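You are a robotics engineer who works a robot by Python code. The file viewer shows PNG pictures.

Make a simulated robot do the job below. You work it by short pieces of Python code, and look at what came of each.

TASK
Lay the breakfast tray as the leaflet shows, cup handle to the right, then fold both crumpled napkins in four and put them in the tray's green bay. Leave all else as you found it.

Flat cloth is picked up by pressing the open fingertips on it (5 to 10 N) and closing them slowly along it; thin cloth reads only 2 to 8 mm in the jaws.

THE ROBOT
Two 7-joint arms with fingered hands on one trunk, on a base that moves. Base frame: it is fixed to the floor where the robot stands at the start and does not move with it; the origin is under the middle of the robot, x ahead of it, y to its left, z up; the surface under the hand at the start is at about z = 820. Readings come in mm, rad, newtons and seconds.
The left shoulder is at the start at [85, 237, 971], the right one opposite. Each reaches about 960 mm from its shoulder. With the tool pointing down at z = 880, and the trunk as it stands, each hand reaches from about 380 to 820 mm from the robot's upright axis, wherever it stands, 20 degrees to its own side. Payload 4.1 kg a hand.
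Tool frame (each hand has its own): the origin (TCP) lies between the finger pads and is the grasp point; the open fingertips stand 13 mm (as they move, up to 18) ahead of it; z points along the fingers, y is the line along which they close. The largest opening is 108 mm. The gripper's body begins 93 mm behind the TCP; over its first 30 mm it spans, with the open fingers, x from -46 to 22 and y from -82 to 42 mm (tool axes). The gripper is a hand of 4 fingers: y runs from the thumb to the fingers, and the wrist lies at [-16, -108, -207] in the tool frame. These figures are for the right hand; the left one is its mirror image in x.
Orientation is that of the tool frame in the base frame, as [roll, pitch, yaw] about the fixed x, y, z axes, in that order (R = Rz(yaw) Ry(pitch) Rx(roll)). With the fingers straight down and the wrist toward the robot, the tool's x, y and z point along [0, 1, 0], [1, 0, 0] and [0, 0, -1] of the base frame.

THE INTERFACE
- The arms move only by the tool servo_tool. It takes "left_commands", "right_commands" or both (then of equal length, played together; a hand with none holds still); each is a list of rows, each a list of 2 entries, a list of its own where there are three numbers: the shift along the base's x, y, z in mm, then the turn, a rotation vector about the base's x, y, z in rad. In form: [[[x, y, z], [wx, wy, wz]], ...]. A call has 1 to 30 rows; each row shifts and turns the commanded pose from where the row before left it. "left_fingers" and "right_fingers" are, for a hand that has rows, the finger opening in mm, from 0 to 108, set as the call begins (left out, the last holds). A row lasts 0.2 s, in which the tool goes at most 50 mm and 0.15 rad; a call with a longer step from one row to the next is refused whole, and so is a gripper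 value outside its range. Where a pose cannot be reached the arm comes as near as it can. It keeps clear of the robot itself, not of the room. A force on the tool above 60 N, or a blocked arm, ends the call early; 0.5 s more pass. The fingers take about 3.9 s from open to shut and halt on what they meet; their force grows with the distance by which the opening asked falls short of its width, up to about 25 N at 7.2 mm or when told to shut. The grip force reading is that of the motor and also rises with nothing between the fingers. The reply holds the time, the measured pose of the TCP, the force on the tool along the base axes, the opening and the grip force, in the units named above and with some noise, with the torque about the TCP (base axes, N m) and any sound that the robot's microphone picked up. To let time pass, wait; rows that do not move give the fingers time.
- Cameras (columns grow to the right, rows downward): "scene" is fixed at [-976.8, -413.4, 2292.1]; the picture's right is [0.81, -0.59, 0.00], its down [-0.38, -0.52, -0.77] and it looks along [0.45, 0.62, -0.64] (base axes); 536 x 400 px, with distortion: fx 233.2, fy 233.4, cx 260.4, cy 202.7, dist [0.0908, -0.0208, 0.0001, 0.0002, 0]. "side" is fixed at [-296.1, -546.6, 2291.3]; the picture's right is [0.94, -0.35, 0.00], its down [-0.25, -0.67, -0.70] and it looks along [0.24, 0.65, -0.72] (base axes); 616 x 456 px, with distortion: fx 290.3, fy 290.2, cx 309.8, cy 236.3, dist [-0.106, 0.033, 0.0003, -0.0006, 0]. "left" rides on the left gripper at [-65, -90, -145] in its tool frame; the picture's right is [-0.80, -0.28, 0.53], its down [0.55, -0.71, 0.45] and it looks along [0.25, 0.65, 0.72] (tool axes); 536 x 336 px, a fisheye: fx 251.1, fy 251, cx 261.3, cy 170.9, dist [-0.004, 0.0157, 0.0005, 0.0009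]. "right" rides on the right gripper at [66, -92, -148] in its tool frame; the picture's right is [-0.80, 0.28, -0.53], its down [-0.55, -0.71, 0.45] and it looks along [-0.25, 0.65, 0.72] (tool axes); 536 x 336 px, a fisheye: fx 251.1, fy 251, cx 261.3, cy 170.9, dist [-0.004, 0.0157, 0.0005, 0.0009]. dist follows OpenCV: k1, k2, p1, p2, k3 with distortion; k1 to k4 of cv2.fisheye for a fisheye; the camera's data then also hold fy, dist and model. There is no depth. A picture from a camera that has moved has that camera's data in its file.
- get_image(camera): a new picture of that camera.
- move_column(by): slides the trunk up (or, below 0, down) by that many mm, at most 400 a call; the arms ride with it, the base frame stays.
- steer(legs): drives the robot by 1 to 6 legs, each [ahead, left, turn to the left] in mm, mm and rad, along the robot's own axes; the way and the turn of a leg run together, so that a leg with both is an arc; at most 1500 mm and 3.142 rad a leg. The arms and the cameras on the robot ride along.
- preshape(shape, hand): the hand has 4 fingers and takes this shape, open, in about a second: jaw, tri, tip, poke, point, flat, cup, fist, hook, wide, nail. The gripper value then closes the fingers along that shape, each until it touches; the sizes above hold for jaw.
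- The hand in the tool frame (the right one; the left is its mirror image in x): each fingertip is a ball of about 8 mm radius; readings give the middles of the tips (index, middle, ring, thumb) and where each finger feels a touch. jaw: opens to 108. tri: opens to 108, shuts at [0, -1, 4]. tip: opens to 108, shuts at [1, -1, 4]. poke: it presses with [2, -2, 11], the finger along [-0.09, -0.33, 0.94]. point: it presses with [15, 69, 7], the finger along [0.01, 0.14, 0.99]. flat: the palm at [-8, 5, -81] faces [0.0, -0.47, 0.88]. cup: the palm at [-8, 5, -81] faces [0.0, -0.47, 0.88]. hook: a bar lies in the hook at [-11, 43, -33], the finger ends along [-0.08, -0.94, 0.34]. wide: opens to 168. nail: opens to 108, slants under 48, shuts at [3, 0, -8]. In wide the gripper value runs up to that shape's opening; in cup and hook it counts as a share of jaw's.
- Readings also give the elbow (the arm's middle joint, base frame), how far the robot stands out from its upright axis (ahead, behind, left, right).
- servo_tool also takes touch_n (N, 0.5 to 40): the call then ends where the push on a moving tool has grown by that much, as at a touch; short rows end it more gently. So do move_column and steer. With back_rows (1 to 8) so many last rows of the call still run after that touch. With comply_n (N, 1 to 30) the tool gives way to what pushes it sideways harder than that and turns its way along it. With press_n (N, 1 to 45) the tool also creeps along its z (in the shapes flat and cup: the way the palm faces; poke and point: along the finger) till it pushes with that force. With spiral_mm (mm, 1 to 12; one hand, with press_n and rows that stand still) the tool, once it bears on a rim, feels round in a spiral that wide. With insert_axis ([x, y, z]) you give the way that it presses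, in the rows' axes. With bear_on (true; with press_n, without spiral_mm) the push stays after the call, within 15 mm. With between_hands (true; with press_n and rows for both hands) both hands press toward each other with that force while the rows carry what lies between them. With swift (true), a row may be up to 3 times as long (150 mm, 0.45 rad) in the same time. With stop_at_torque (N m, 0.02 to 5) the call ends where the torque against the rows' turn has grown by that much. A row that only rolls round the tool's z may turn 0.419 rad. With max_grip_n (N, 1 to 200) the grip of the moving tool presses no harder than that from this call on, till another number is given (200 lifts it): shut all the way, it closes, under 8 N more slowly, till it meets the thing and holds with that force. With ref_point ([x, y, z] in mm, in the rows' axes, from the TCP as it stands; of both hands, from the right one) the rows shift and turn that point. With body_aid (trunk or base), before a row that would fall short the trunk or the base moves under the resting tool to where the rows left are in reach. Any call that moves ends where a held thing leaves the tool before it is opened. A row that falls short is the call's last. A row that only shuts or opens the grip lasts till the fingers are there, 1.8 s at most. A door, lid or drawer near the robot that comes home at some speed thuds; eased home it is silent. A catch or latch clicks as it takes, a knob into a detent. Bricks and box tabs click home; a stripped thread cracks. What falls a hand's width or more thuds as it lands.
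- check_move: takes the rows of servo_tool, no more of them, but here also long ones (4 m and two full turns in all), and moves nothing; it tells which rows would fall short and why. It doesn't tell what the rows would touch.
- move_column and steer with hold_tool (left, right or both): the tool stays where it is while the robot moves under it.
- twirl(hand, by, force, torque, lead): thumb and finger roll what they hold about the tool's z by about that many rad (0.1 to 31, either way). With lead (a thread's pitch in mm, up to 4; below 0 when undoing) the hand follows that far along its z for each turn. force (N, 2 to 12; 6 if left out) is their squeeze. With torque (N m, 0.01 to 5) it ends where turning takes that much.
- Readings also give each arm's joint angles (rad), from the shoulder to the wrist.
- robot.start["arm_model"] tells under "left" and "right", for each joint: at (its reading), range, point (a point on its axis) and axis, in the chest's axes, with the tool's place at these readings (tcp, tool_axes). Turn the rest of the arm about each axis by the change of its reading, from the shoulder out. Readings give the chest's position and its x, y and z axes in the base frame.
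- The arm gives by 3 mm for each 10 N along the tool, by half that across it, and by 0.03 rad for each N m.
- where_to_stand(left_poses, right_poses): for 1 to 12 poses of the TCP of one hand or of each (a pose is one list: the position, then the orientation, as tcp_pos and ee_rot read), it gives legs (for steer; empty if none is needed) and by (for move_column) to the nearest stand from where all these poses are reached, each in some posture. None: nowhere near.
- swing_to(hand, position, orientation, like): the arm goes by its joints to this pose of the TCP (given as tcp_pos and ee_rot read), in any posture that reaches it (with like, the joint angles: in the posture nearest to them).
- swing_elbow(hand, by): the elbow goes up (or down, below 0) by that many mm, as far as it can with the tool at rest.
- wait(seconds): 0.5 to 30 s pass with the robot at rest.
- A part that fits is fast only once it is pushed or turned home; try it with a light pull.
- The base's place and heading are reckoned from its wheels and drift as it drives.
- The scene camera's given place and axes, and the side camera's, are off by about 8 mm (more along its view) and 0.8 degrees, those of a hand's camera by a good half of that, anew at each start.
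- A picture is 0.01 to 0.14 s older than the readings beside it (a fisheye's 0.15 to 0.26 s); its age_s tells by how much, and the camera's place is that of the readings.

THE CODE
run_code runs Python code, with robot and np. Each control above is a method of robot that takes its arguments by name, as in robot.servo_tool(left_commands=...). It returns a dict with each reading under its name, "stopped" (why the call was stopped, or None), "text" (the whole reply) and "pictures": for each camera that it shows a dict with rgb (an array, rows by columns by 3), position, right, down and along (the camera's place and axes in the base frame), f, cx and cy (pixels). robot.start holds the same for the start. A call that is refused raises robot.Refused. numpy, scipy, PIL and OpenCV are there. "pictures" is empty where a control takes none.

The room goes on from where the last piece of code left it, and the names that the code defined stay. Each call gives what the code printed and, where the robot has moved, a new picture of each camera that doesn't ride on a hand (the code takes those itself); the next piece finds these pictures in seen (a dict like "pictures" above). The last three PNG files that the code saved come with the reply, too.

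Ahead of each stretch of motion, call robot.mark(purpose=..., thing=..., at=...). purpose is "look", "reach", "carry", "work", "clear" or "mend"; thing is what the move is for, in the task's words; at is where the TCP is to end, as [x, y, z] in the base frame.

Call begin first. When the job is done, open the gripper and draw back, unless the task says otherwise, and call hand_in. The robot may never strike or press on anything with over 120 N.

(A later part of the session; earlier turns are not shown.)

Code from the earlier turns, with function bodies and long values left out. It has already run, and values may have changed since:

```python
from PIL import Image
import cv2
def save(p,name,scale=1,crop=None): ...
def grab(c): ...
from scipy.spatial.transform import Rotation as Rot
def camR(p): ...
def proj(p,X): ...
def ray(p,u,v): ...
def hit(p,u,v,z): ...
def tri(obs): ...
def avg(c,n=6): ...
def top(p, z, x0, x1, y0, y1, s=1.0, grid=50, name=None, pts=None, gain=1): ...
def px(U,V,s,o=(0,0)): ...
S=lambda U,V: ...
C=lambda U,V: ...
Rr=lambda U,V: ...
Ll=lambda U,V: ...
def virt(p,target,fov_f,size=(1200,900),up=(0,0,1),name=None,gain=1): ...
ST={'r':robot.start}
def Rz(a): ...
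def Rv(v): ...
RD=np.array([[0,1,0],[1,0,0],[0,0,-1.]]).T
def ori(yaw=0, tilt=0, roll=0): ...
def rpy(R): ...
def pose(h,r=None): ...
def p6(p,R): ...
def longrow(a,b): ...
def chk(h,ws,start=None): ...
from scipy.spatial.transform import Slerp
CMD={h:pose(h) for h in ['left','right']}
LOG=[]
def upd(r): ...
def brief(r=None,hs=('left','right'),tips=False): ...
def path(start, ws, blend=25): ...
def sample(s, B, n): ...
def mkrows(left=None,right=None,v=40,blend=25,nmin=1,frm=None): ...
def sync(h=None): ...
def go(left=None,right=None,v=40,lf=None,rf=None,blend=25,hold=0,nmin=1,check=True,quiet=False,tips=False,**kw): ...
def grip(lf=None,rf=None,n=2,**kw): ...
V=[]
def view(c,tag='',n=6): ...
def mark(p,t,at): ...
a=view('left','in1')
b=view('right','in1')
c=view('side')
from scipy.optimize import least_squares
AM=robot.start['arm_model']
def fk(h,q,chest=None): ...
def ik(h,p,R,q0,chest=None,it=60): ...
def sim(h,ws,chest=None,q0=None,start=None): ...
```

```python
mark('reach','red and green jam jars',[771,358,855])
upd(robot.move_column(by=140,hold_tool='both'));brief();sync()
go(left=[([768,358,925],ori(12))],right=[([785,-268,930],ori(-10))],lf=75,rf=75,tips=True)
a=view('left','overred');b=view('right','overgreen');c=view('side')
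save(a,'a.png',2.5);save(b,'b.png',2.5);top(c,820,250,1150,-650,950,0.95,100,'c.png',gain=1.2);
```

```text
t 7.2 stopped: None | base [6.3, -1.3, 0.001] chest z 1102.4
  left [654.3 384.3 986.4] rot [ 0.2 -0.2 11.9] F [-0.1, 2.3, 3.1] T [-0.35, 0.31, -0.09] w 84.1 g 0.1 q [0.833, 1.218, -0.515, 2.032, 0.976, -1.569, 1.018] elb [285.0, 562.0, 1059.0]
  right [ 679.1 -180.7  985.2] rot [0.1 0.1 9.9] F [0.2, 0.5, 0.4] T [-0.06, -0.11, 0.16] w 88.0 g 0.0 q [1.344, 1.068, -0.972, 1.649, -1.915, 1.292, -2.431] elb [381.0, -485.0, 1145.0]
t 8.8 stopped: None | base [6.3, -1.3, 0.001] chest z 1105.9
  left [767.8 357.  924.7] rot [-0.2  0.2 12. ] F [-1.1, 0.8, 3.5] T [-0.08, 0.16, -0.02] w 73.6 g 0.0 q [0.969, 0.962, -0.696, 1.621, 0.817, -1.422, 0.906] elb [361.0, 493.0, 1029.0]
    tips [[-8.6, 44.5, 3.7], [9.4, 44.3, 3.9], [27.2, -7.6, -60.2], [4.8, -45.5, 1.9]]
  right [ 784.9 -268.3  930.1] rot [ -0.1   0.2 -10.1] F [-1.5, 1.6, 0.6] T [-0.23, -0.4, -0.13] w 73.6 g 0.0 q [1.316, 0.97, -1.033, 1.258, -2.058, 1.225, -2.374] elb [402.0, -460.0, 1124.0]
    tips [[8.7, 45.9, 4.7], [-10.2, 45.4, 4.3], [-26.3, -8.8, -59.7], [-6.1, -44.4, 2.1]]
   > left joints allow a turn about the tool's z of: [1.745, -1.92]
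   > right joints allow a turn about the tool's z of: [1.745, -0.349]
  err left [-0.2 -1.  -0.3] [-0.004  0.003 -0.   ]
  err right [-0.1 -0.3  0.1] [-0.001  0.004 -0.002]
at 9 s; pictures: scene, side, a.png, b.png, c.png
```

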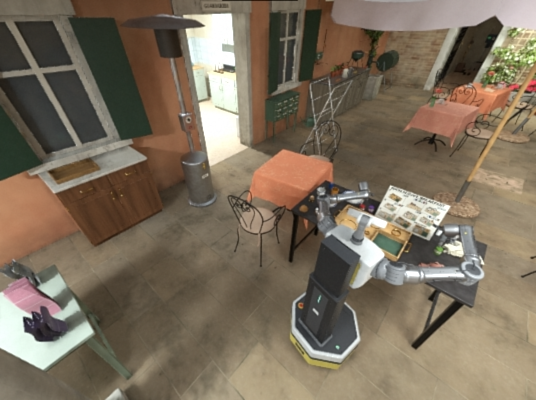

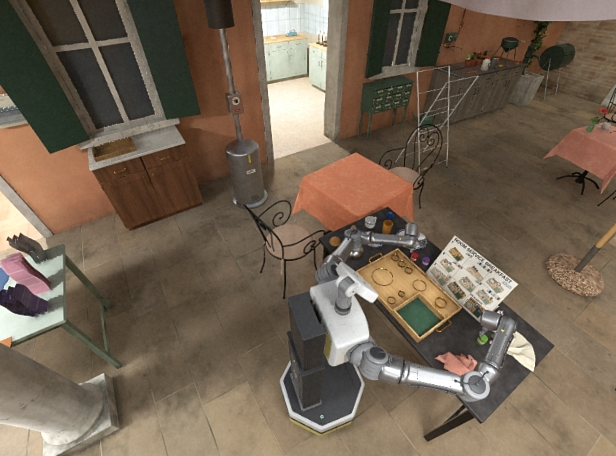

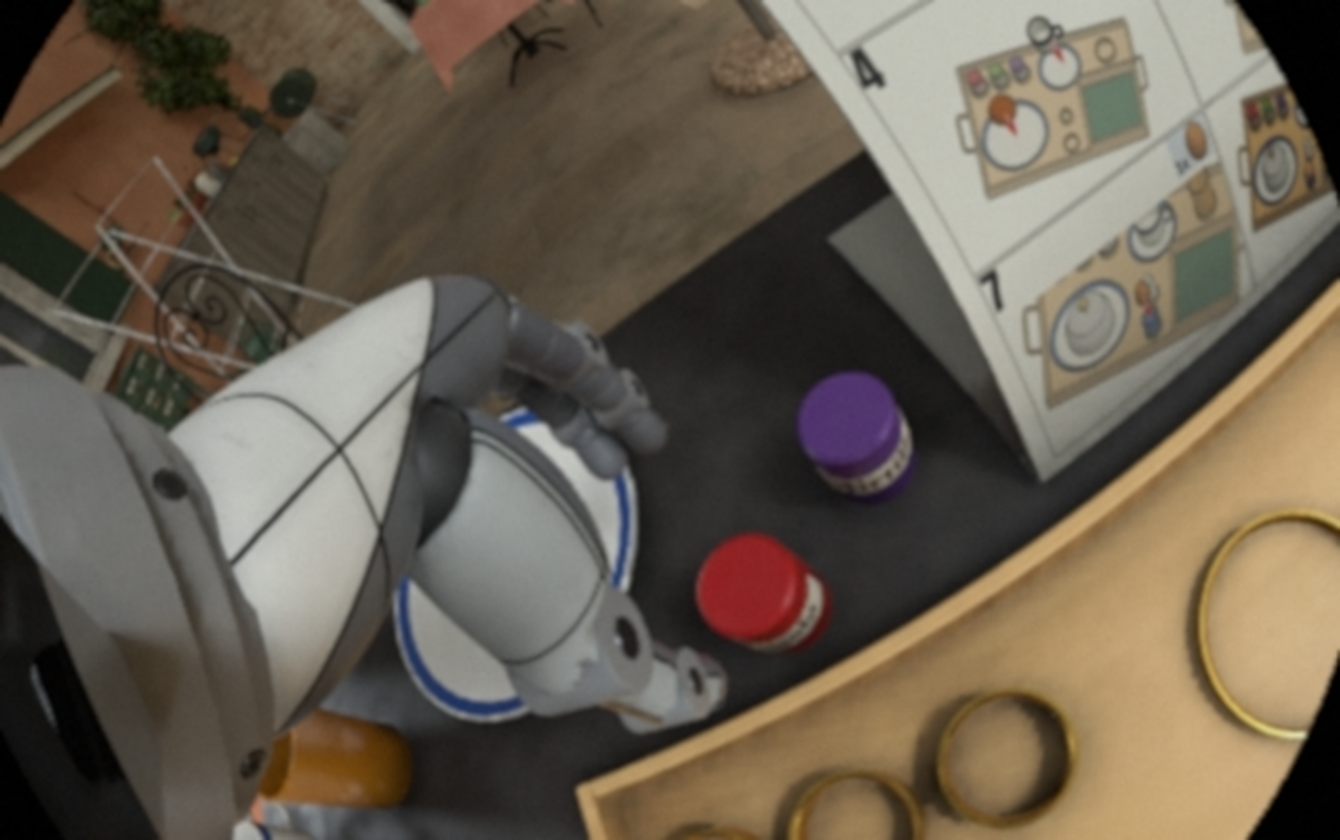

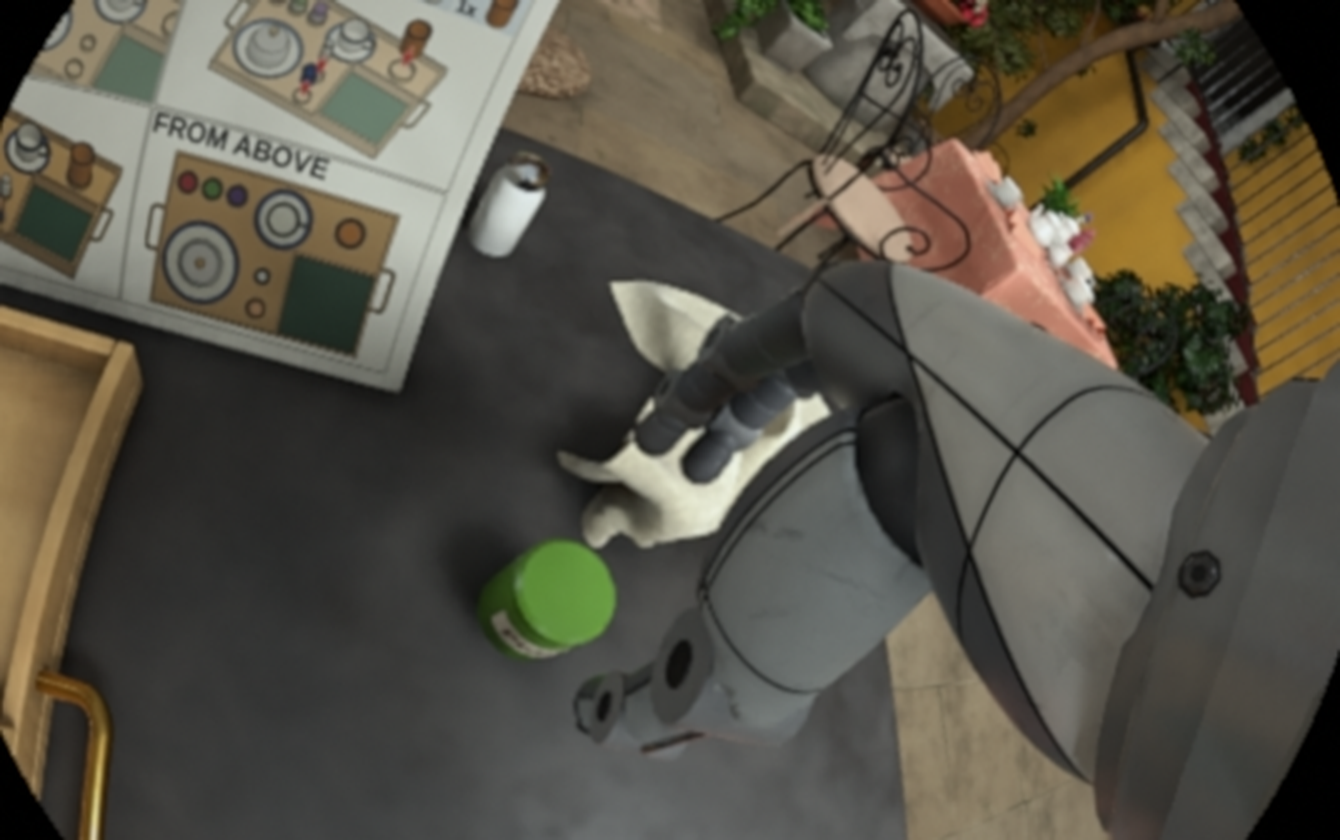

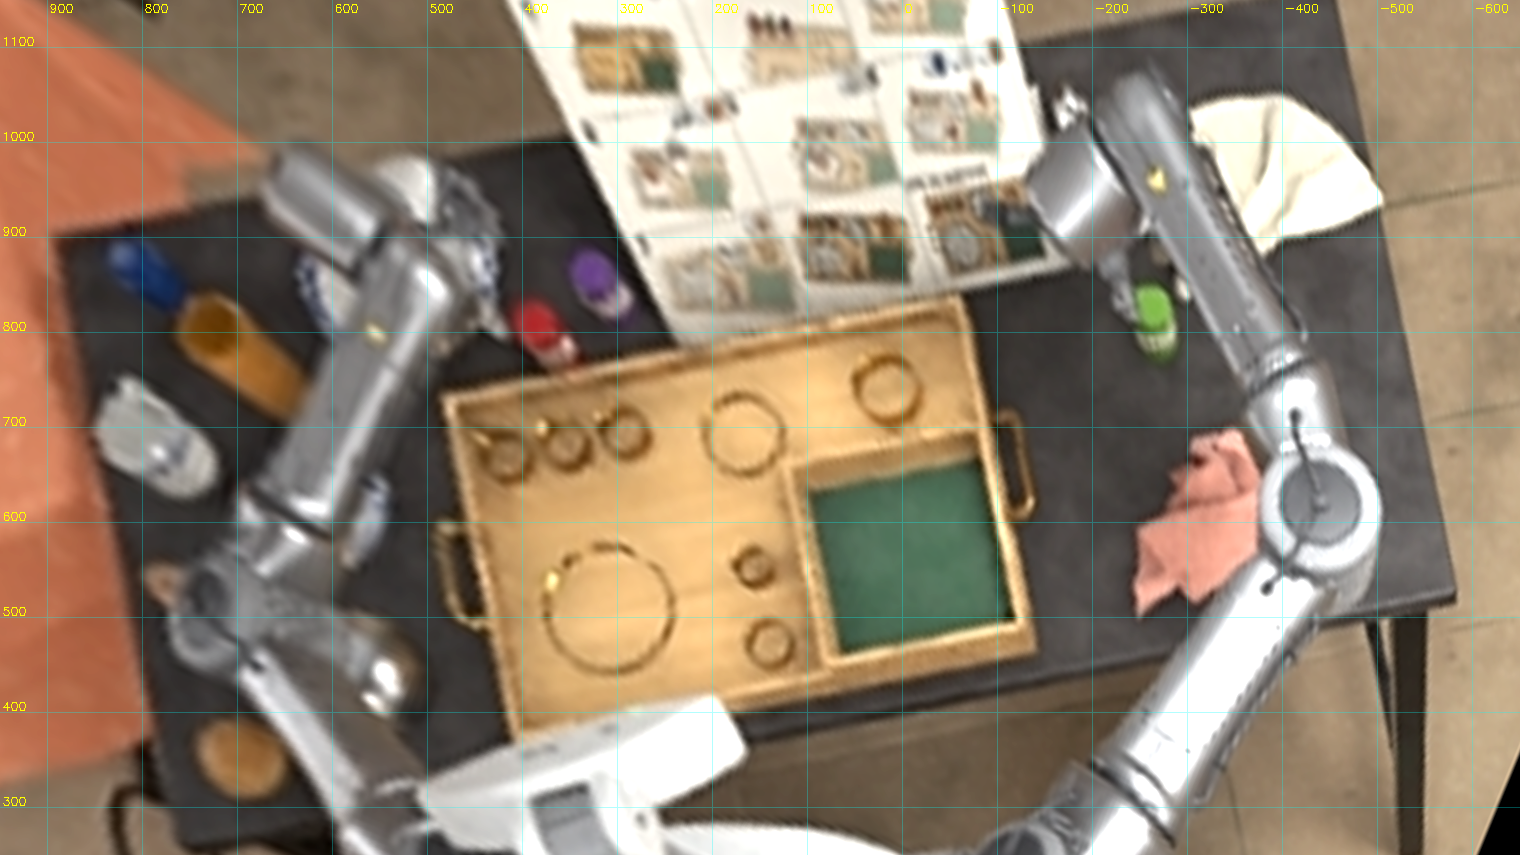

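```python
sift=cv2.SIFT_create(contrastThreshold=0.015)
def handmask(cam):
    m=np.zeros((336,536),np.uint8);cv2.circle(m,(261,171),270,255,-1)
    if cam=='left': poly=[(0,350),(90,350),(200,385),(330,290),(440,260),(520,275),(620,320),(690,430),(660,480),(660,580),(760,660),(750,780),(600,760),(430,650),(290,770),(250,840),(0,840)]
    else: poly=[(1340,360),(1200,400),(1110,360),(900,245),(810,245),(700,320),(620,410),(640,480),(670,590),(550,690),(550,810),(700,790),(850,720),(930,630),(1080,840),(1340,840)]
    cv2.fillPoly(m,[(np.array(poly)/2.5).astype(np.int32)],0);return m
def feats(p,mode):
    g=cv2.cvtColor(p['rgb'],cv2.COLOR_RGB2GRAY)
    m=handmask(p['cam']) if p['cam'] in('left','right') else np.full(g.shape,255,np.uint8)
    if mode=='raw':
        s=2;H,W=g.shape;uu,vv=np.meshgrid((np.arange(W*s)+.5)/s-.5,(np.arange(H*s)+.5)/s-.5);uv=np.stack([uu,vv],-1).astype(np.float32)
    else:
        o,ex,ey,w,h,s=mode
        aa,bb=np.meshgrid(np.arange(int(w*s))/s,np.arange(int(h*s))/s)
        uv=proj(p,o+aa[...,None]*ex+bb[...,None]*ey).astype(np.float32)
    im=cv2.remap(g,uv[...,0],uv[...,1],cv2.INTER_CUBIC);mm=cv2.remap(m,uv[...,0],uv[...,1],cv2.INTER_NEAREST)
    mm=cv2.erode(mm,np.ones((9,9)))
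    k,d=sift.detectAndCompute(im,mm)
    if not k: return np.zeros((0,2)),np.zeros((0,128),np.float32),np.zeros((0,2))
    xy=np.array([a.pt for a in k],np.float32)-0.25
    from scipy.ndimage import map_coordinates as mc
    u=np.stack([mc(uv[...,j],[xy[:,1],xy[:,0]],order=1) for j in (0,1)],1)
    return u,d,xy
def rays(p,uv):
    d=np.array(p['dist'],float);x=(uv[:,0]-p['cx'])/p['f'];y=(uv[:,1]-p['cy'])/p['fy']
    if p.get('model')=='fisheye':
        td=np.hypot(x,y)+1e-12;th=td.copy()
        for i in range(20): th=td/(1+d[0]*th**2+d[1]*th**4+d[2]*th**6+d[3]*th**8)
        c=np.stack([np.sin(th)*x/td,np.sin(th)*y/td,np.cos(th)],1)
    else:
        K=np.array([[p['f'],0,p['cx']],[0,p['fy'],p['cy']],[0,0,1.]])
        q=cv2.undistortPoints(uv.reshape(-1,1,2).astype(float),K,d)[:,0];c=np.c_[q,np.ones(len(q))];c/=np.linalg.norm(c,axis=1)[:,None]
    return c
# leaflet corners from the hand cameras
Pv=lambda i,U,W:(V[i],)+px(U,W,2.5)
BL=tri([Pv(2,1003,336),Pv(4,1042,481)]);BR=tri([Pv(3,637,419),Pv(5,401,391)]);TR=tri([Pv(1,946,80),Pv(3,916,66)]+[S(1040,470)])
print(BL,BR,TR)
print([ (p['id'],p['cam'],p['tag']) for p in V])
```

```text
(array([ 497.09354943,  329.74031863, 1411.10736952]), [array([-2067.1,  -541.8]), array([-17.2,   8.9])]) (array([ 362.44037185,  -95.65914586, 1326.50796228]), [array([-4158.1,  6261.5]), array([3578.7,  152.6])]) (array([1018.71774878, -147.78386177, 1084.05548361]), [array([-0.2, -0. ]), array([0.9, 1.7]), array([-0.3, -0.5])])
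[(0, 'left', 'start'), (1, 'right', 'start'), (2, 'left', 'in1'), (3, 'right', 'in1'), (4, 'side', ''), (5, 'left', 'overred'), (6, 'right', 'overgreen'), (7, 'side', '')]
at 9 s; pictures: none, as the robot has not moved
```

```python
BL=tri([Pv(2,1003,336),Pv(5,1042,481)]);BR=tri([Pv(3,637,419),Pv(6,401,391)]);print(BL,BR)
BL=BL[0];BR=BR[0];TR=TR[0]
ex=(BR-BL)/np.linalg.norm(BR-BL);ey=BR-TR;ey-=ex*(ey@ex);hl=np.linalg.norm(ey);ey/=hl
MODES={'raw':'raw','leaf':(BL-ey*hl,ex,ey,np.linalg.norm(BR-BL),hl,1.6),'top':(np.array([1100,900,822.]),np.array([0,-1.,0]),np.array([-1.,0,0]),1500,800,1.1)}
FE={}
def getf(i,m):
    if (i,m) not in FE: FE[i,m]=feats(V[i],MODES[m])
    return FE[i,m]
MT={}
def match(i,j):
    if (i,j) in MT: return MT[i,j]
    out=[]
    for m in MODES:
        ui,di,xi=getf(i,m);uj,dj,xj=getf(j,m)
        if len(ui)<3 or len(uj)<3: continue
        ms=cv2.BFMatcher().knnMatch(di,dj,k=2)
        g=np.array([(a.queryIdx,a.trainIdx) for a,b in ms if a.distance<.75*b.distance]).reshape(-1,2)
        if len(g)==0: continue
        ri=rays(V[i],ui[g[:,0]])@camR(V[i]);rj=rays(V[j],uj[g[:,1]])@camR(V[j])
        b=np.array(V[j]['position'])-V[i]['position'];bn=b/np.linalg.norm(b)
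        e=np.einsum('ij,ij->i',np.cross(bn,ri),rj)/np.sqrt(.5*(np.sum(np.cross(bn,ri)**2,1)+np.sum(np.cross(bn,rj)**2,1)))
        ok=np.abs(e)<.03
        if m!='raw': ok&=np.linalg.norm(xi[g[:,0]]-xj[g[:,1]],axis=1)<40
        out+=[(m,a,c,ui[a],uj[c]) for a,c in g[ok]]
    MT[i,j]=out;return out
ids=[0,1,2,3,5,6]
for i in ids:
    print(i,[len(match(i,j)) if j>i else 0 for j in ids+[7]])
```

```text
(array([788.00905161, 234.61352662, 814.91982877]), [array([ 0.1, -0. ]), array([-0.,  0.])]) (array([ 876.57637279, -178.03378155,  809.01029975]), [array([0.3, 1.2]), array([-0.9, -1.5])])
0 [0, 109, 236, 58, 104, 1, 16]
1 [0, 0, 176, 697, 99, 209, 147]
2 [0, 0, 0, 108, 344, 5, 25]
3 [0, 0, 0, 0, 66, 268, 125]
5 [0, 0, 0, 0, 0, 1, 8]
6 [0, 0, 0, 0, 0, 0, 36]
at 9 s; pictures: none, as the robot has not moved
```

```python
CAL={c:np.zeros(6) for c in ['left','right','side','scene']}
STAND={0:np.zeros(3)}   # odometry frame -> true frame: (dx,dy,dth) about (600,0)
PV={}
def standT(s):
    R=Rz(s[2]);c=np.array([600,0,0.]);return R,c-R@c+np.array([s[0],s[1],0])
def cor(p,cal=None,stand=None,pv=None,world=True):
    cal=CAL[p['cam']] if cal is None else cal
    A=camR(p).T;U,_,Wt=np.linalg.svd(A);A=U@Wt
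    o=np.array(p['position'])+A@cal[:3];A=A@Rv(cal[3:])
    if p['cam'] in('left','right'):
        pv=PV.get(p['id'],np.zeros(6)) if pv is None else pv
        o=o+pv[:3];A=Rv(pv[3:])@A
        if world:
            R,t=standT(STAND[p['stand']] if stand is None else stand);o=R@o+t;A=R@A
    q=dict(p);q.update(position=o,right=A[:,0],down=A[:,1],along=A[:,2]);return q
TIPOBS=[]
def BA(ids,pairs=None,free_stands=(),verbose=True,fixcal=False):
    cams=sorted({V[i]['cam'] for i in ids});hv=[i for i in ids if V[i]['cam'] in('left','right')]
    pairs=pairs or [(i,j) for i in ids for j in ids if j>i]
    D=[]
    for i,j in pairs:
        m=match(i,j)
        if len(m)<12: continue
        m=[m[k] for k in np.random.RandomState(0).permutation(len(m))[:200]]
        D.append((i,j,rays(V[i],np.array([a[3] for a in m])),rays(V[j],np.array([a[4] for a in m]))))
    def unpack(x):
        k=0;cal={};pv={};st=dict(STAND)
        for c in cams: cal[c]=x[k:k+6]*[1,1,1,.001,.001,.001];k+=6
        for i in hv: pv[i]=x[k:k+6]*[1,1,1,.001,.001,.001];k+=6
        for s in free_stands: st[s]=x[k:k+3]*[1,1,.001];k+=3
        return cal,pv,st
    def res(x,parts=False):
        cal,pv,st=unpack(x);Q={i:cor(V[i],cal[V[i]['cam']],st[V[i]['stand']],pv.get(i)) for i in ids};r=[];r2=[]
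        for i,j,a,b in D:
            ri=a@camR(Q[i]);rj=b@camR(Q[j]);bn=Q[j]['position']-Q[i]['position'];bn/=np.linalg.norm(bn)
            ci=np.cross(bn,ri);cj=np.cross(bn,rj)
            e=np.sum(ci*rj,1)/np.sqrt(np.sum(ci**2,1)+np.sum(cj**2,1))*251
            r.append(e)
        if parts: return r
        e=np.concatenate(r)/.5;e=np.sign(e)*np.sqrt(np.log1p(e**2))
        for i,k,u,v in TIPOBS:
            if i in ids:
                q=cor(V[i],cal[V[i]['cam']],None,np.zeros(6),False);t,R=V[i]['tcp']
                r2.append((proj(q,t+R@np.array(V[i]['tips'][k]))-[u,v])/1.0)
        for c in cams:
            if fixcal: r2.append((cal[c]-CAL[c])/np.array([.02,.02,.02,.00002,.00002,.00002]))
            else: r2.append(cal[c]/(np.array([3,3,4,.006,.006,.006])*(1 if c in('left','right') else 2)))
        for i in hv: r2.append(pv[i]/[.6,.6,.6,.0018,.0018,.0018])
        for s in free_stands: r2.append(st[s]/[10,10,.015])
        return np.concatenate([e]+r2)
    sc=np.array([1,1,1,1000,1000,1000])
    x0=np.concatenate([CAL[c]*sc for c in cams]+[PV.get(i,np.zeros(6))*sc for i in hv]+[STAND[s]*[1,1,1000] for s in free_stands])
    so=least_squares(res,x0,diff_step=None,max_nfev=60)
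    cal,pv,st=unpack(so.x);sd=np.sqrt(np.diag(np.linalg.inv(so.jac.T@so.jac)))
    CAL.update(cal);PV.update(pv);STAND.update(st)
    if verbose:
        for n,c in enumerate(cams): print(c,np.round(cal[c]*sc,1),'sd',np.round(sd[6*n:6*n+6],1))
        for i in hv: print(i,np.round(pv[i]*sc,1))
        for s in free_stands: print('stand',s,np.round(st[s],4))
        print([(d[0],d[1],round(float(np.median(np.abs(e))),2)) for d,e in zip(D,res(so.x,True))])
BA([0,1,2,3,5,6,7])
def sphere(q,c,r,n=40):
    a=c-q['position'];a/=np.linalg.norm(a);e1=np.cross(a,[0,0,1]);e1/=np.linalg.norm(e1);e2=np.cross(a,e1);t=np.linspace(0,2*np.pi,n)
    return c+r*(np.cos(t)[:,None]*e1+np.sin(t)[:,None]*e2)
def circ(c,r,n=60):
    t=np.linspace(0,2*np.pi,n);return np.array(c,float)+r*np.stack([np.cos(t),np.sin(t),0*t],1)
def overlay(q,curves,name=None,s=3,crop=None,gain=1.3,col=(255,0,255)):
    crop=crop or (0,0,q['rgb'].shape[1],q['rgb'].shape[0])
    im=cv2.resize(q['rgb'][crop[1]:crop[3],crop[0]:crop[2]],None,fx=s,fy=s,interpolation=cv2.INTER_CUBIC)
    im=np.clip(im*float(gain),0,255).astype(np.uint8)
    for c in curves:
        uv=(proj(q,np.atleast_2d(c))-crop[:2]+.5)*s-.5
        for u in uv:
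            if np.all(np.abs(u)<1e4): cv2.circle(im,(int(round(u[0])),int(round(u[1]))),1,col,-1)
    if name: Image.fromarray(im).save(name)
    return im
def tipcurves(q):
    t,R=q['tcp'];return [sphere(q,t+R@np.array(k),8,24) for k in q['tips']]
ims=[]
for i in [2,5]:
    q=cor(V[i],pv=np.zeros(6));ims.append(overlay(q,tipcurves(q),s=5,crop=(190,120,330,310),gain=1.6))
Image.fromarray(np.hstack(ims)).save('a.png')
ims=[]
for i in [3,6]:
    q=cor(V[i],pv=np.zeros(6));ims.append(overlay(q,tipcurves(q),s=5,crop=(200,120,340,310),gain=1.6))
Image.fromarray(np.hstack(ims)).save('b.png')
```

```text
left [ 1.   1.  -9.4 -3.1 10.4 11.1] sd [2.  1.9 2.4 2.5 3.4 2.5]
right [ 1.1 -0.8  6.2 -8.6 -4.5  1.8] sd [2.1 2.  2.3 2.5 2.6 2.9]
side [ 3.3  2.4  8.1 -4.8 -2.1 -4.3] sd [4.7 5.  5.6 3.  2.6 3.3]
0 [-0.4 -0.2 -0.1  0.4 -0.7  0.3]
1 [-0.5  0.4  0.2 -0.2 -0.5  0.3]
2 [ 0.2  0.3 -0.8  0.2  0.1 -0.5]
3 [ 0.5 -0.3 -0.6 -0.8  0.8 -0.1]
5 [-0.  -0.1  1.  -0.9  1.4 -0.7]
6 [ 0.1 -0.1  0.3  1.   0.3 -0.5]
[(0, 1, 0.11), (0, 2, 0.12), (0, 3, 0.08), (0, 5, 0.17), (0, 7, 0.13), (1, 2, 0.08), (1, 3, 0.09), (1, 5, 0.2), (1, 6, 0.15), (1, 7, 0.08), (2, 3, 0.08), (2, 5, 0.16), (2, 7, 0.07), (3, 5, 0.15), (3, 6, 0.14), (3, 7, 0.08), (6, 7, 0.09)]
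at 9 s; pictures: a.png, b.png
```

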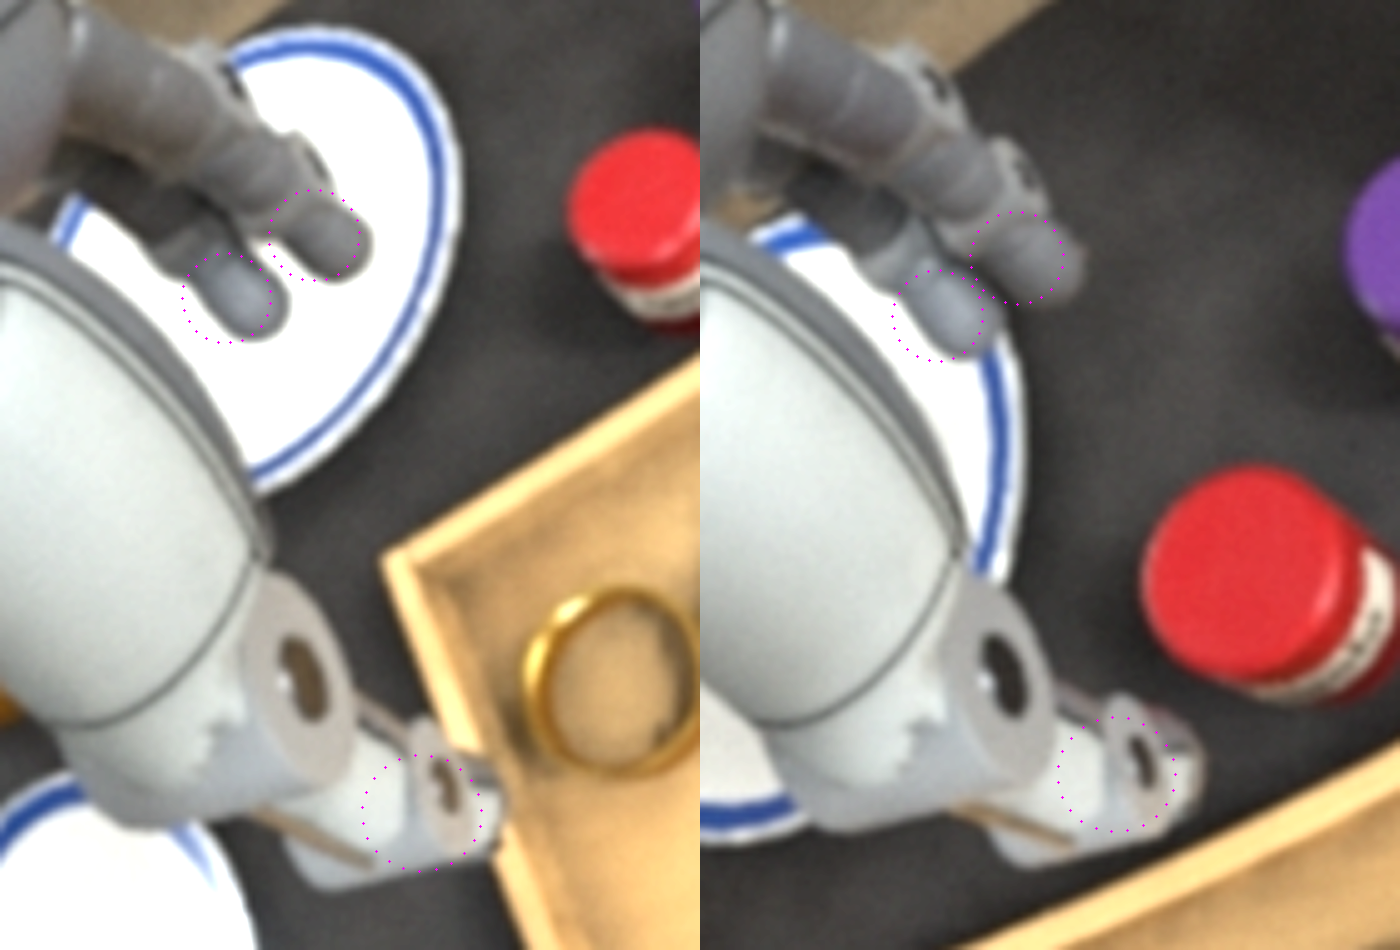

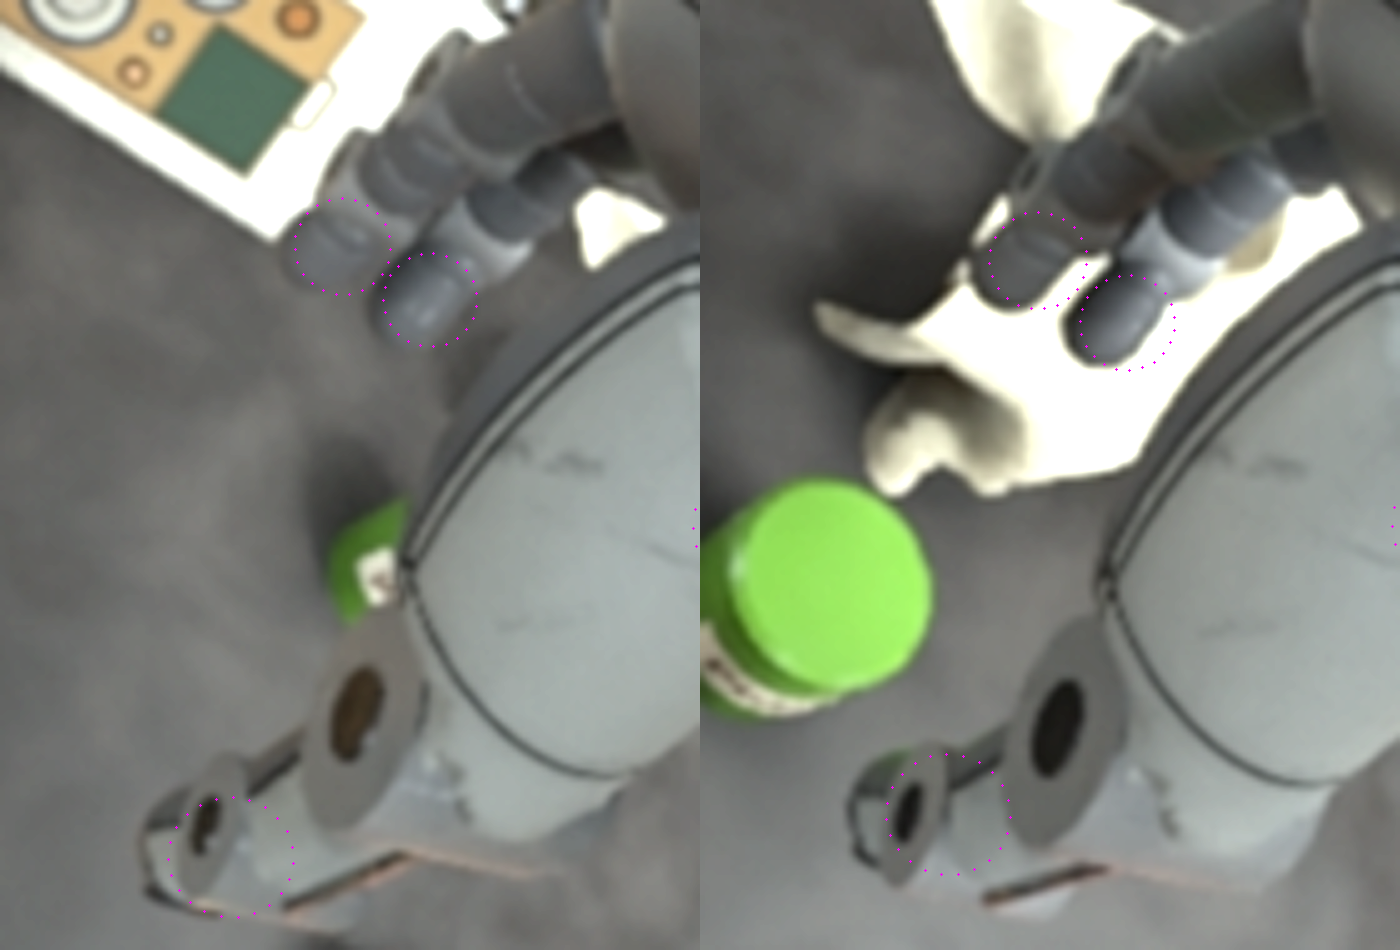

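```python
def W(i): return cor(V[i])
def tw(i,U,Wv): return (W(i),)+px(U,Wv,2.5)
print('red',tri([tw(0,714,270),tw(2,800,402),tw(5,749,586),tw(1,174,24)]))
print('purple',tri([tw(0,750,190),tw(2,860,291),tw(5,848,418),tw(1,271,32)]))
print('leaf BL',tri([tw(2,1003,336),tw(5,1042,481)]),'BR',tri([tw(3,637,419),tw(6,401,391)]))
print('tray FL',tri([tw(0,632,432),tw(2,666,579),tw(5,577,790)]))
print('tray FR',tri([tw(1,651,310),tw(3,489,332),tw(6,133,344)]))
print('bay corner',tri([tw(0,1150,163),tw(1,288,320),tw(3,38,297)]))
print('bay floor corner',tri([tw(1,285,372),tw(3,55,350)]))
print('saucer ring',tri([tw(0,1029,212),tw(1,265,248),tw(2,1190,411),tw(3,82,224)]))
def tops(ids,z,c,half,s,name,grid=10,pts=None,circs=(),gain=1.3):
    ims=[]
    for i in ids:
        q=W(i) if isinstance(i,int) else i
        im=top(q,z,c[0]-half,c[0]+half,c[1]-half,c[1]+half,s,0,gain=gain,pts=pts).copy()
        for x in range(int(np.ceil((c[0]-half)/grid))*grid,int(c[0]+half)+1,grid):
            r=int((c[0]+half-x)*s);cv2.line(im,(0,r),(8,r),(0,255,255),1);cv2.putText(im,str(x),(9,r+4),0,.35,(255,255,0),1)
        for y in range(int(np.ceil((c[1]-half)/grid))*grid,int(c[1]+half)+1,grid):
            cc=int((c[1]+half-y)*s);cv2.line(im,(cc,0),(cc,8),(0,255,255),1);cv2.putText(im,str(y),(cc-10,20),0,.35,(255,255,0),1)
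        for cx,cy,r in circs:
            for t in np.linspace(0,2*np.pi,48,endpoint=False):
                cv2.circle(im,(int(round((c[1]+half-cy-r*np.sin(t))*s-.5)),int(round((c[0]+half-cx-r*np.cos(t))*s-.5))),1,(255,0,255),-1)
        ims.append(im)
    n=max(1,1500//ims[0].shape[1])
    if len(ims)>n:
        while len(ims)%n: ims.append(np.zeros_like(ims[0]))
    Image.fromarray(np.vstack([np.hstack(ims[k:k+n]) for k in range(0,len(ims),n)])).save(name)
tops([0,2,5,1],834,(675,345),110,3.3,'a.png',20)
tops([0,2,5,1],864,(795,330),65,5.5,'b.png',10)
tops([6,3,7],864,(790,-270),60,4,'c.png',10)
```

```text
red (array([766.95271291, 350.39178293, 861.1506025 ]), [array([0.1, 0.1]), array([-0.5, -0.6]), array([0.3, 0.9]), array([0.2, 0.1])])
purple (array([819.39409719, 294.65721689, 860.01884483]), [array([-0.1,  0.1]), array([ 0.1, -0.2]), array([-0.1,  1.1]), array([ 0.4, -0.1])])
leaf BL (array([780.9378232 , 227.17446071, 812.35234857]), [array([-0.1,  0. ]), array([ 0.2, -0. ])]) BR (array([ 881.77373964, -180.76344279,  799.1341968 ]), [array([0.2, 0.9]), array([-0.6, -1.1])])
tray FL (array([703.54329735, 453.2465042 , 846.16706777]), [array([-0.3,  0. ]), array([0.5, 0.1]), array([-0.3, -0.1])])
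tray FR (array([816.8604019 , -71.63077433, 842.73189396]), [array([-0.1, -0.2]), array([ 0.2, -0.2]), array([0. , 0.7])])
bay corner (array([629.11396904,  96.56710037, 862.53935092]), [array([0.3, 0.5]), array([0.5, 0.2]), array([-0. , -0.7])])
bay floor corner (array([626.28064696,  93.6070452 , 820.28537424]), [array([-0. , -0.2]), array([-0. ,  0.3])])
saucer ring (array([682.27788835, 157.75358539, 825.18609567]), [array([-0.6,  0.2]), array([0. , 0.1]), array([0.8, 0.2]), array([ 0.1, -0.1])])
at 9 s; pictures: a.png, b.png, c.png
```

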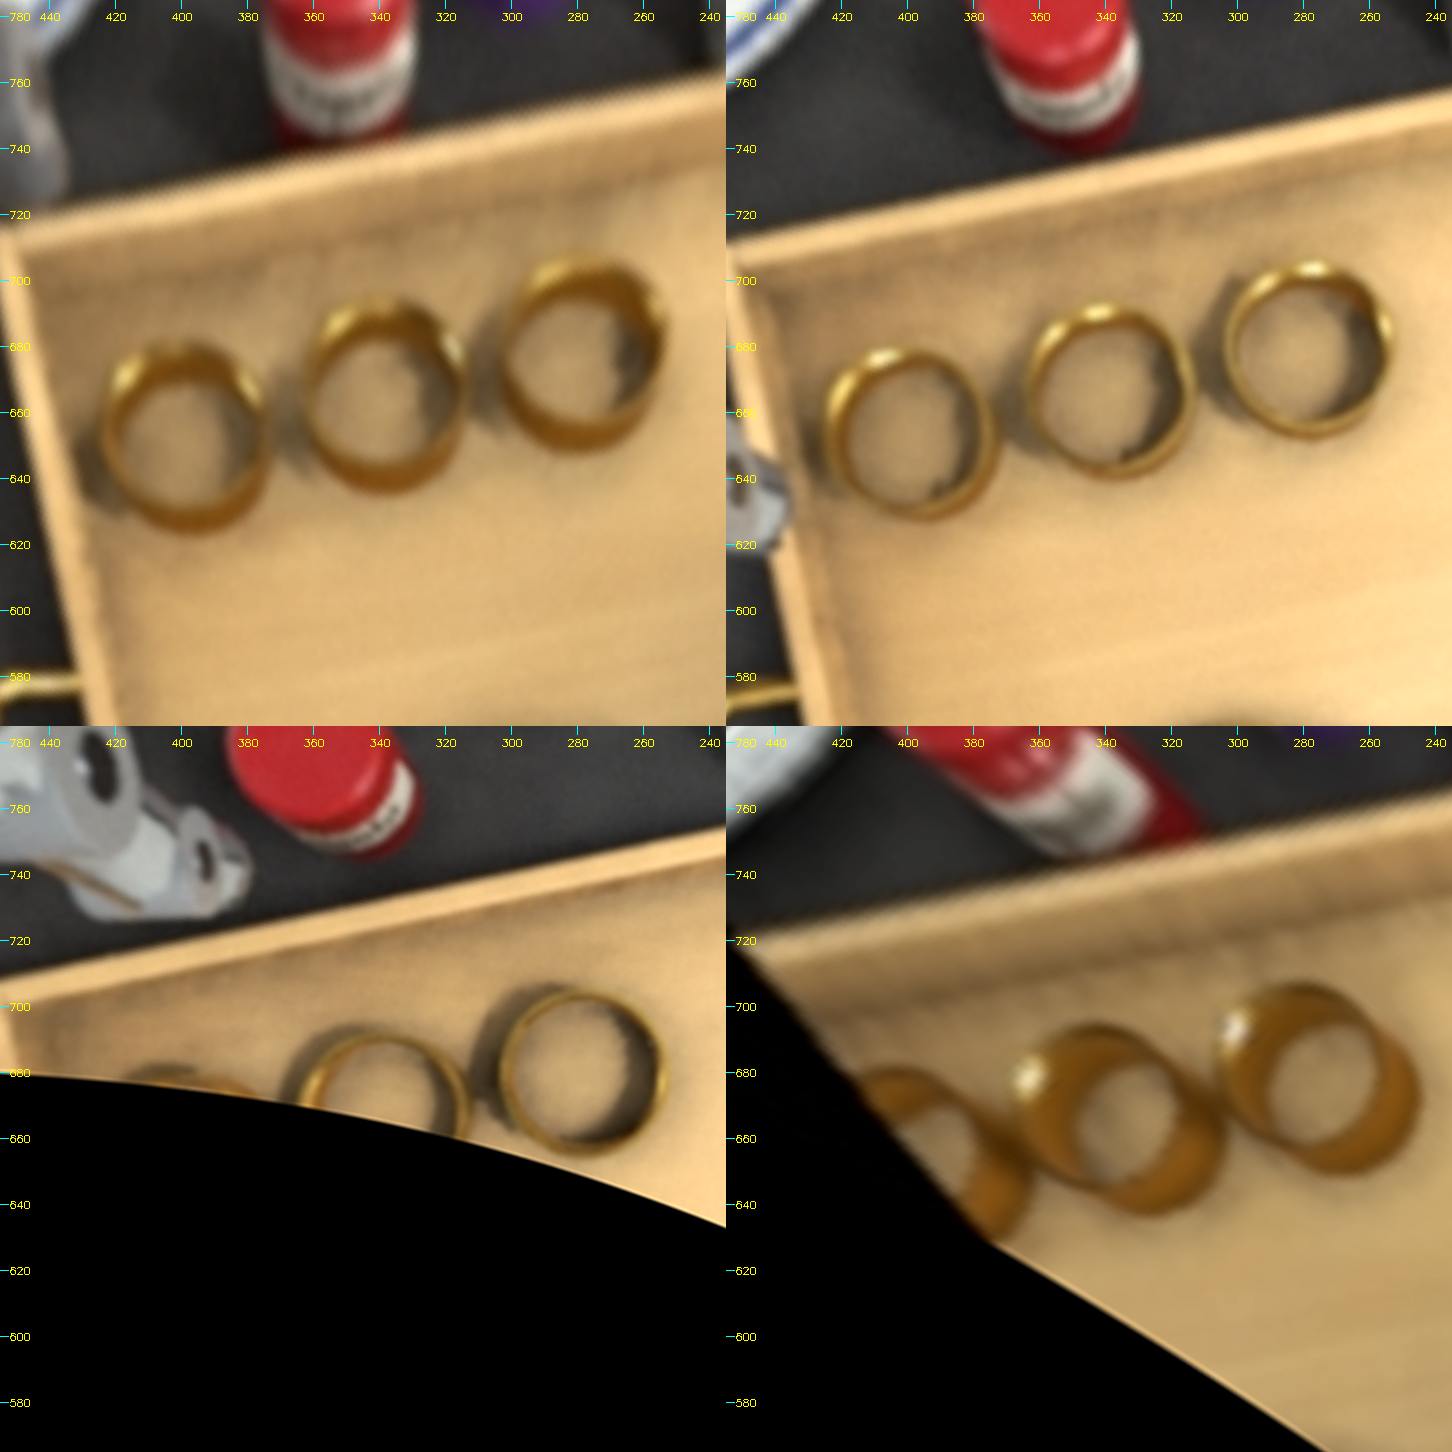

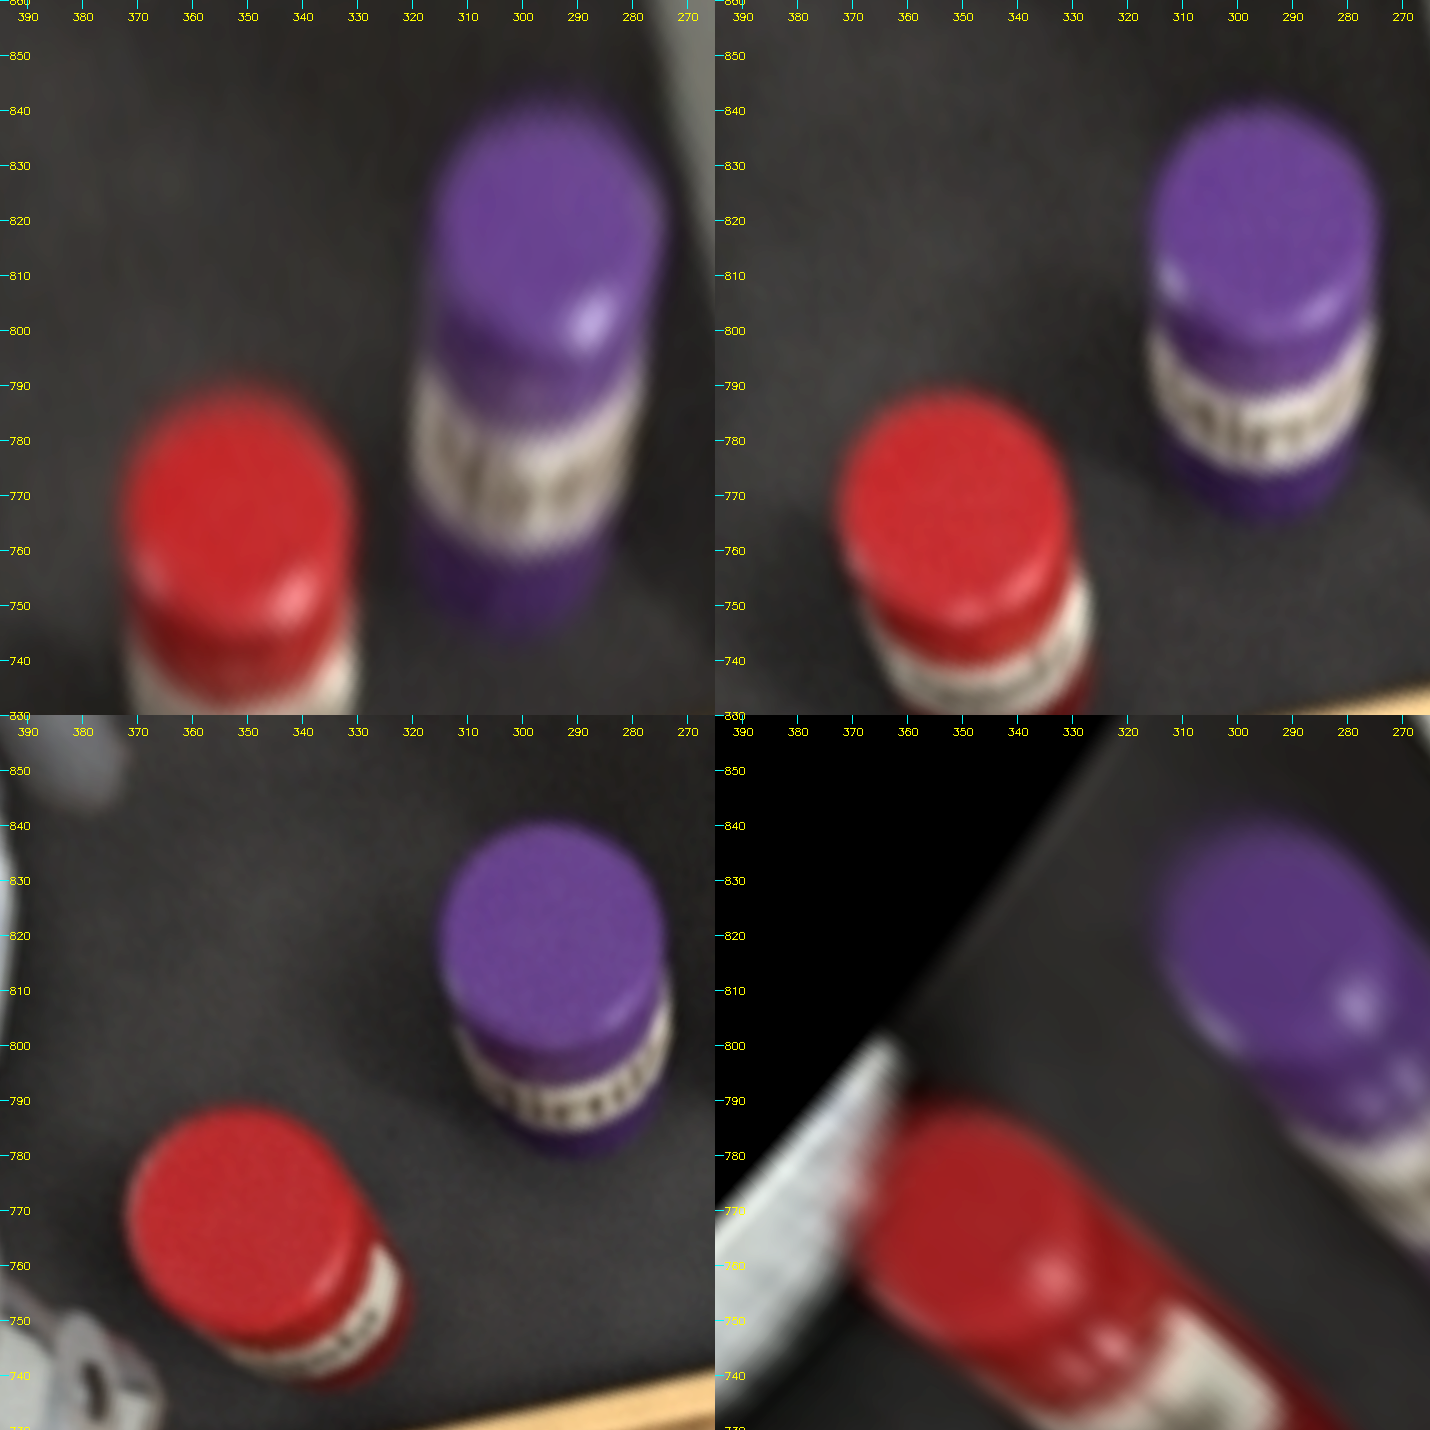

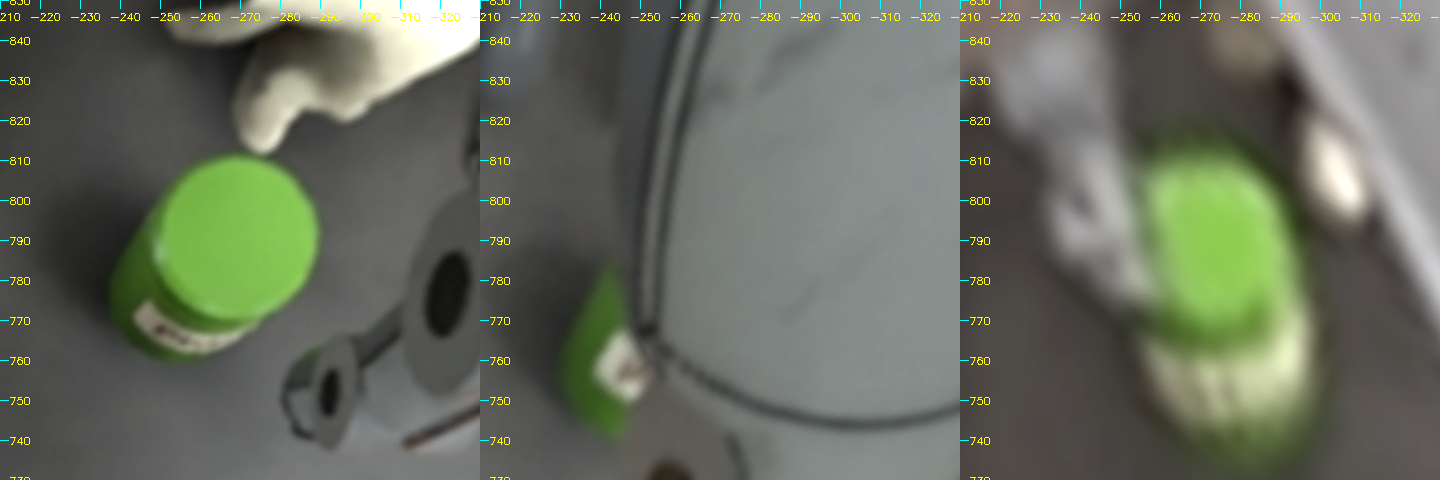

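```python
RING={'red':np.array([655.5,399]),'green':np.array([667.5,338]),'purple':np.array([679.5,278])}
mark('reach','red and green jam jars',[767.5,351,855])
go(left=[([767.5,351,885],ori(-15)),([767.5,351,855],None)],right=[([791.5,-269.5,885],ori(0)),([791.5,-269.5,854],None)],lf=60,rf=60,v=25,blend=12,tips=True)
a=view('left','atred');b=view('right','atgreen')
q=cor(a);overlay(q,tipcurves(q)+[circ([767.5,351,862],20.5)],'a.png',s=4,crop=(170,90,400,330))
q=cor(b);overlay(q,tipcurves(q)+[circ([791.5,-269.5,862],20.5)],'b.png',s=4,crop=(130,90,360,330));
```

```text
t 11.3 stopped: None | base [6.3, -1.3, 0.001] chest z 1105.8
  left [767.7 350.6 854.6] rot [ -0.2   0.2 -14.9] F [1.7, 2.0, 4.6] T [-0.04, 0.21, 0.03] w 58.6 g 0.1 q [0.873, 0.965, -0.686, 1.548, 1.031, -1.134, 0.375] elb [343.0, 502.0, 1004.0]
    tips [[-8.6, 37.9, 4.6], [8.1, 38.1, 3.6], [27.6, -8.3, -58.3], [3.6, -36.1, 3.0]]
  right [ 791.7 -270.6  853.8] rot [-0.   0.1  0. ] F [0.6, 1.5, 0.1] T [-0.25, 0.05, -0.05] w 59.4 g 0.0 q [1.196, 0.941, -1.04, 1.196, -2.018, 1.023, -2.585] elb [397.0, -463.0, 1082.0]
    tips [[9.3, 36.5, 3.8], [-10.0, 38.5, 3.6], [-26.8, -7.0, -59.1], [-4.1, -37.7, 2.8]]
   > left_touch: [-, -, -, [0.5, -45.1, 5.5]]
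   > left joints allow a turn about the tool's z of: [1.222, -2.269]
   > right joints allow a turn about the tool's z of: [1.745, -0.175]
  err left [ 0.2 -0.4 -0.4] [-0.003  0.005  0.002]
  err right [ 0.2 -1.1 -0.2] [-0.     0.002  0.   ]
at 11 s; pictures: scene, side, a.png, b.png
```

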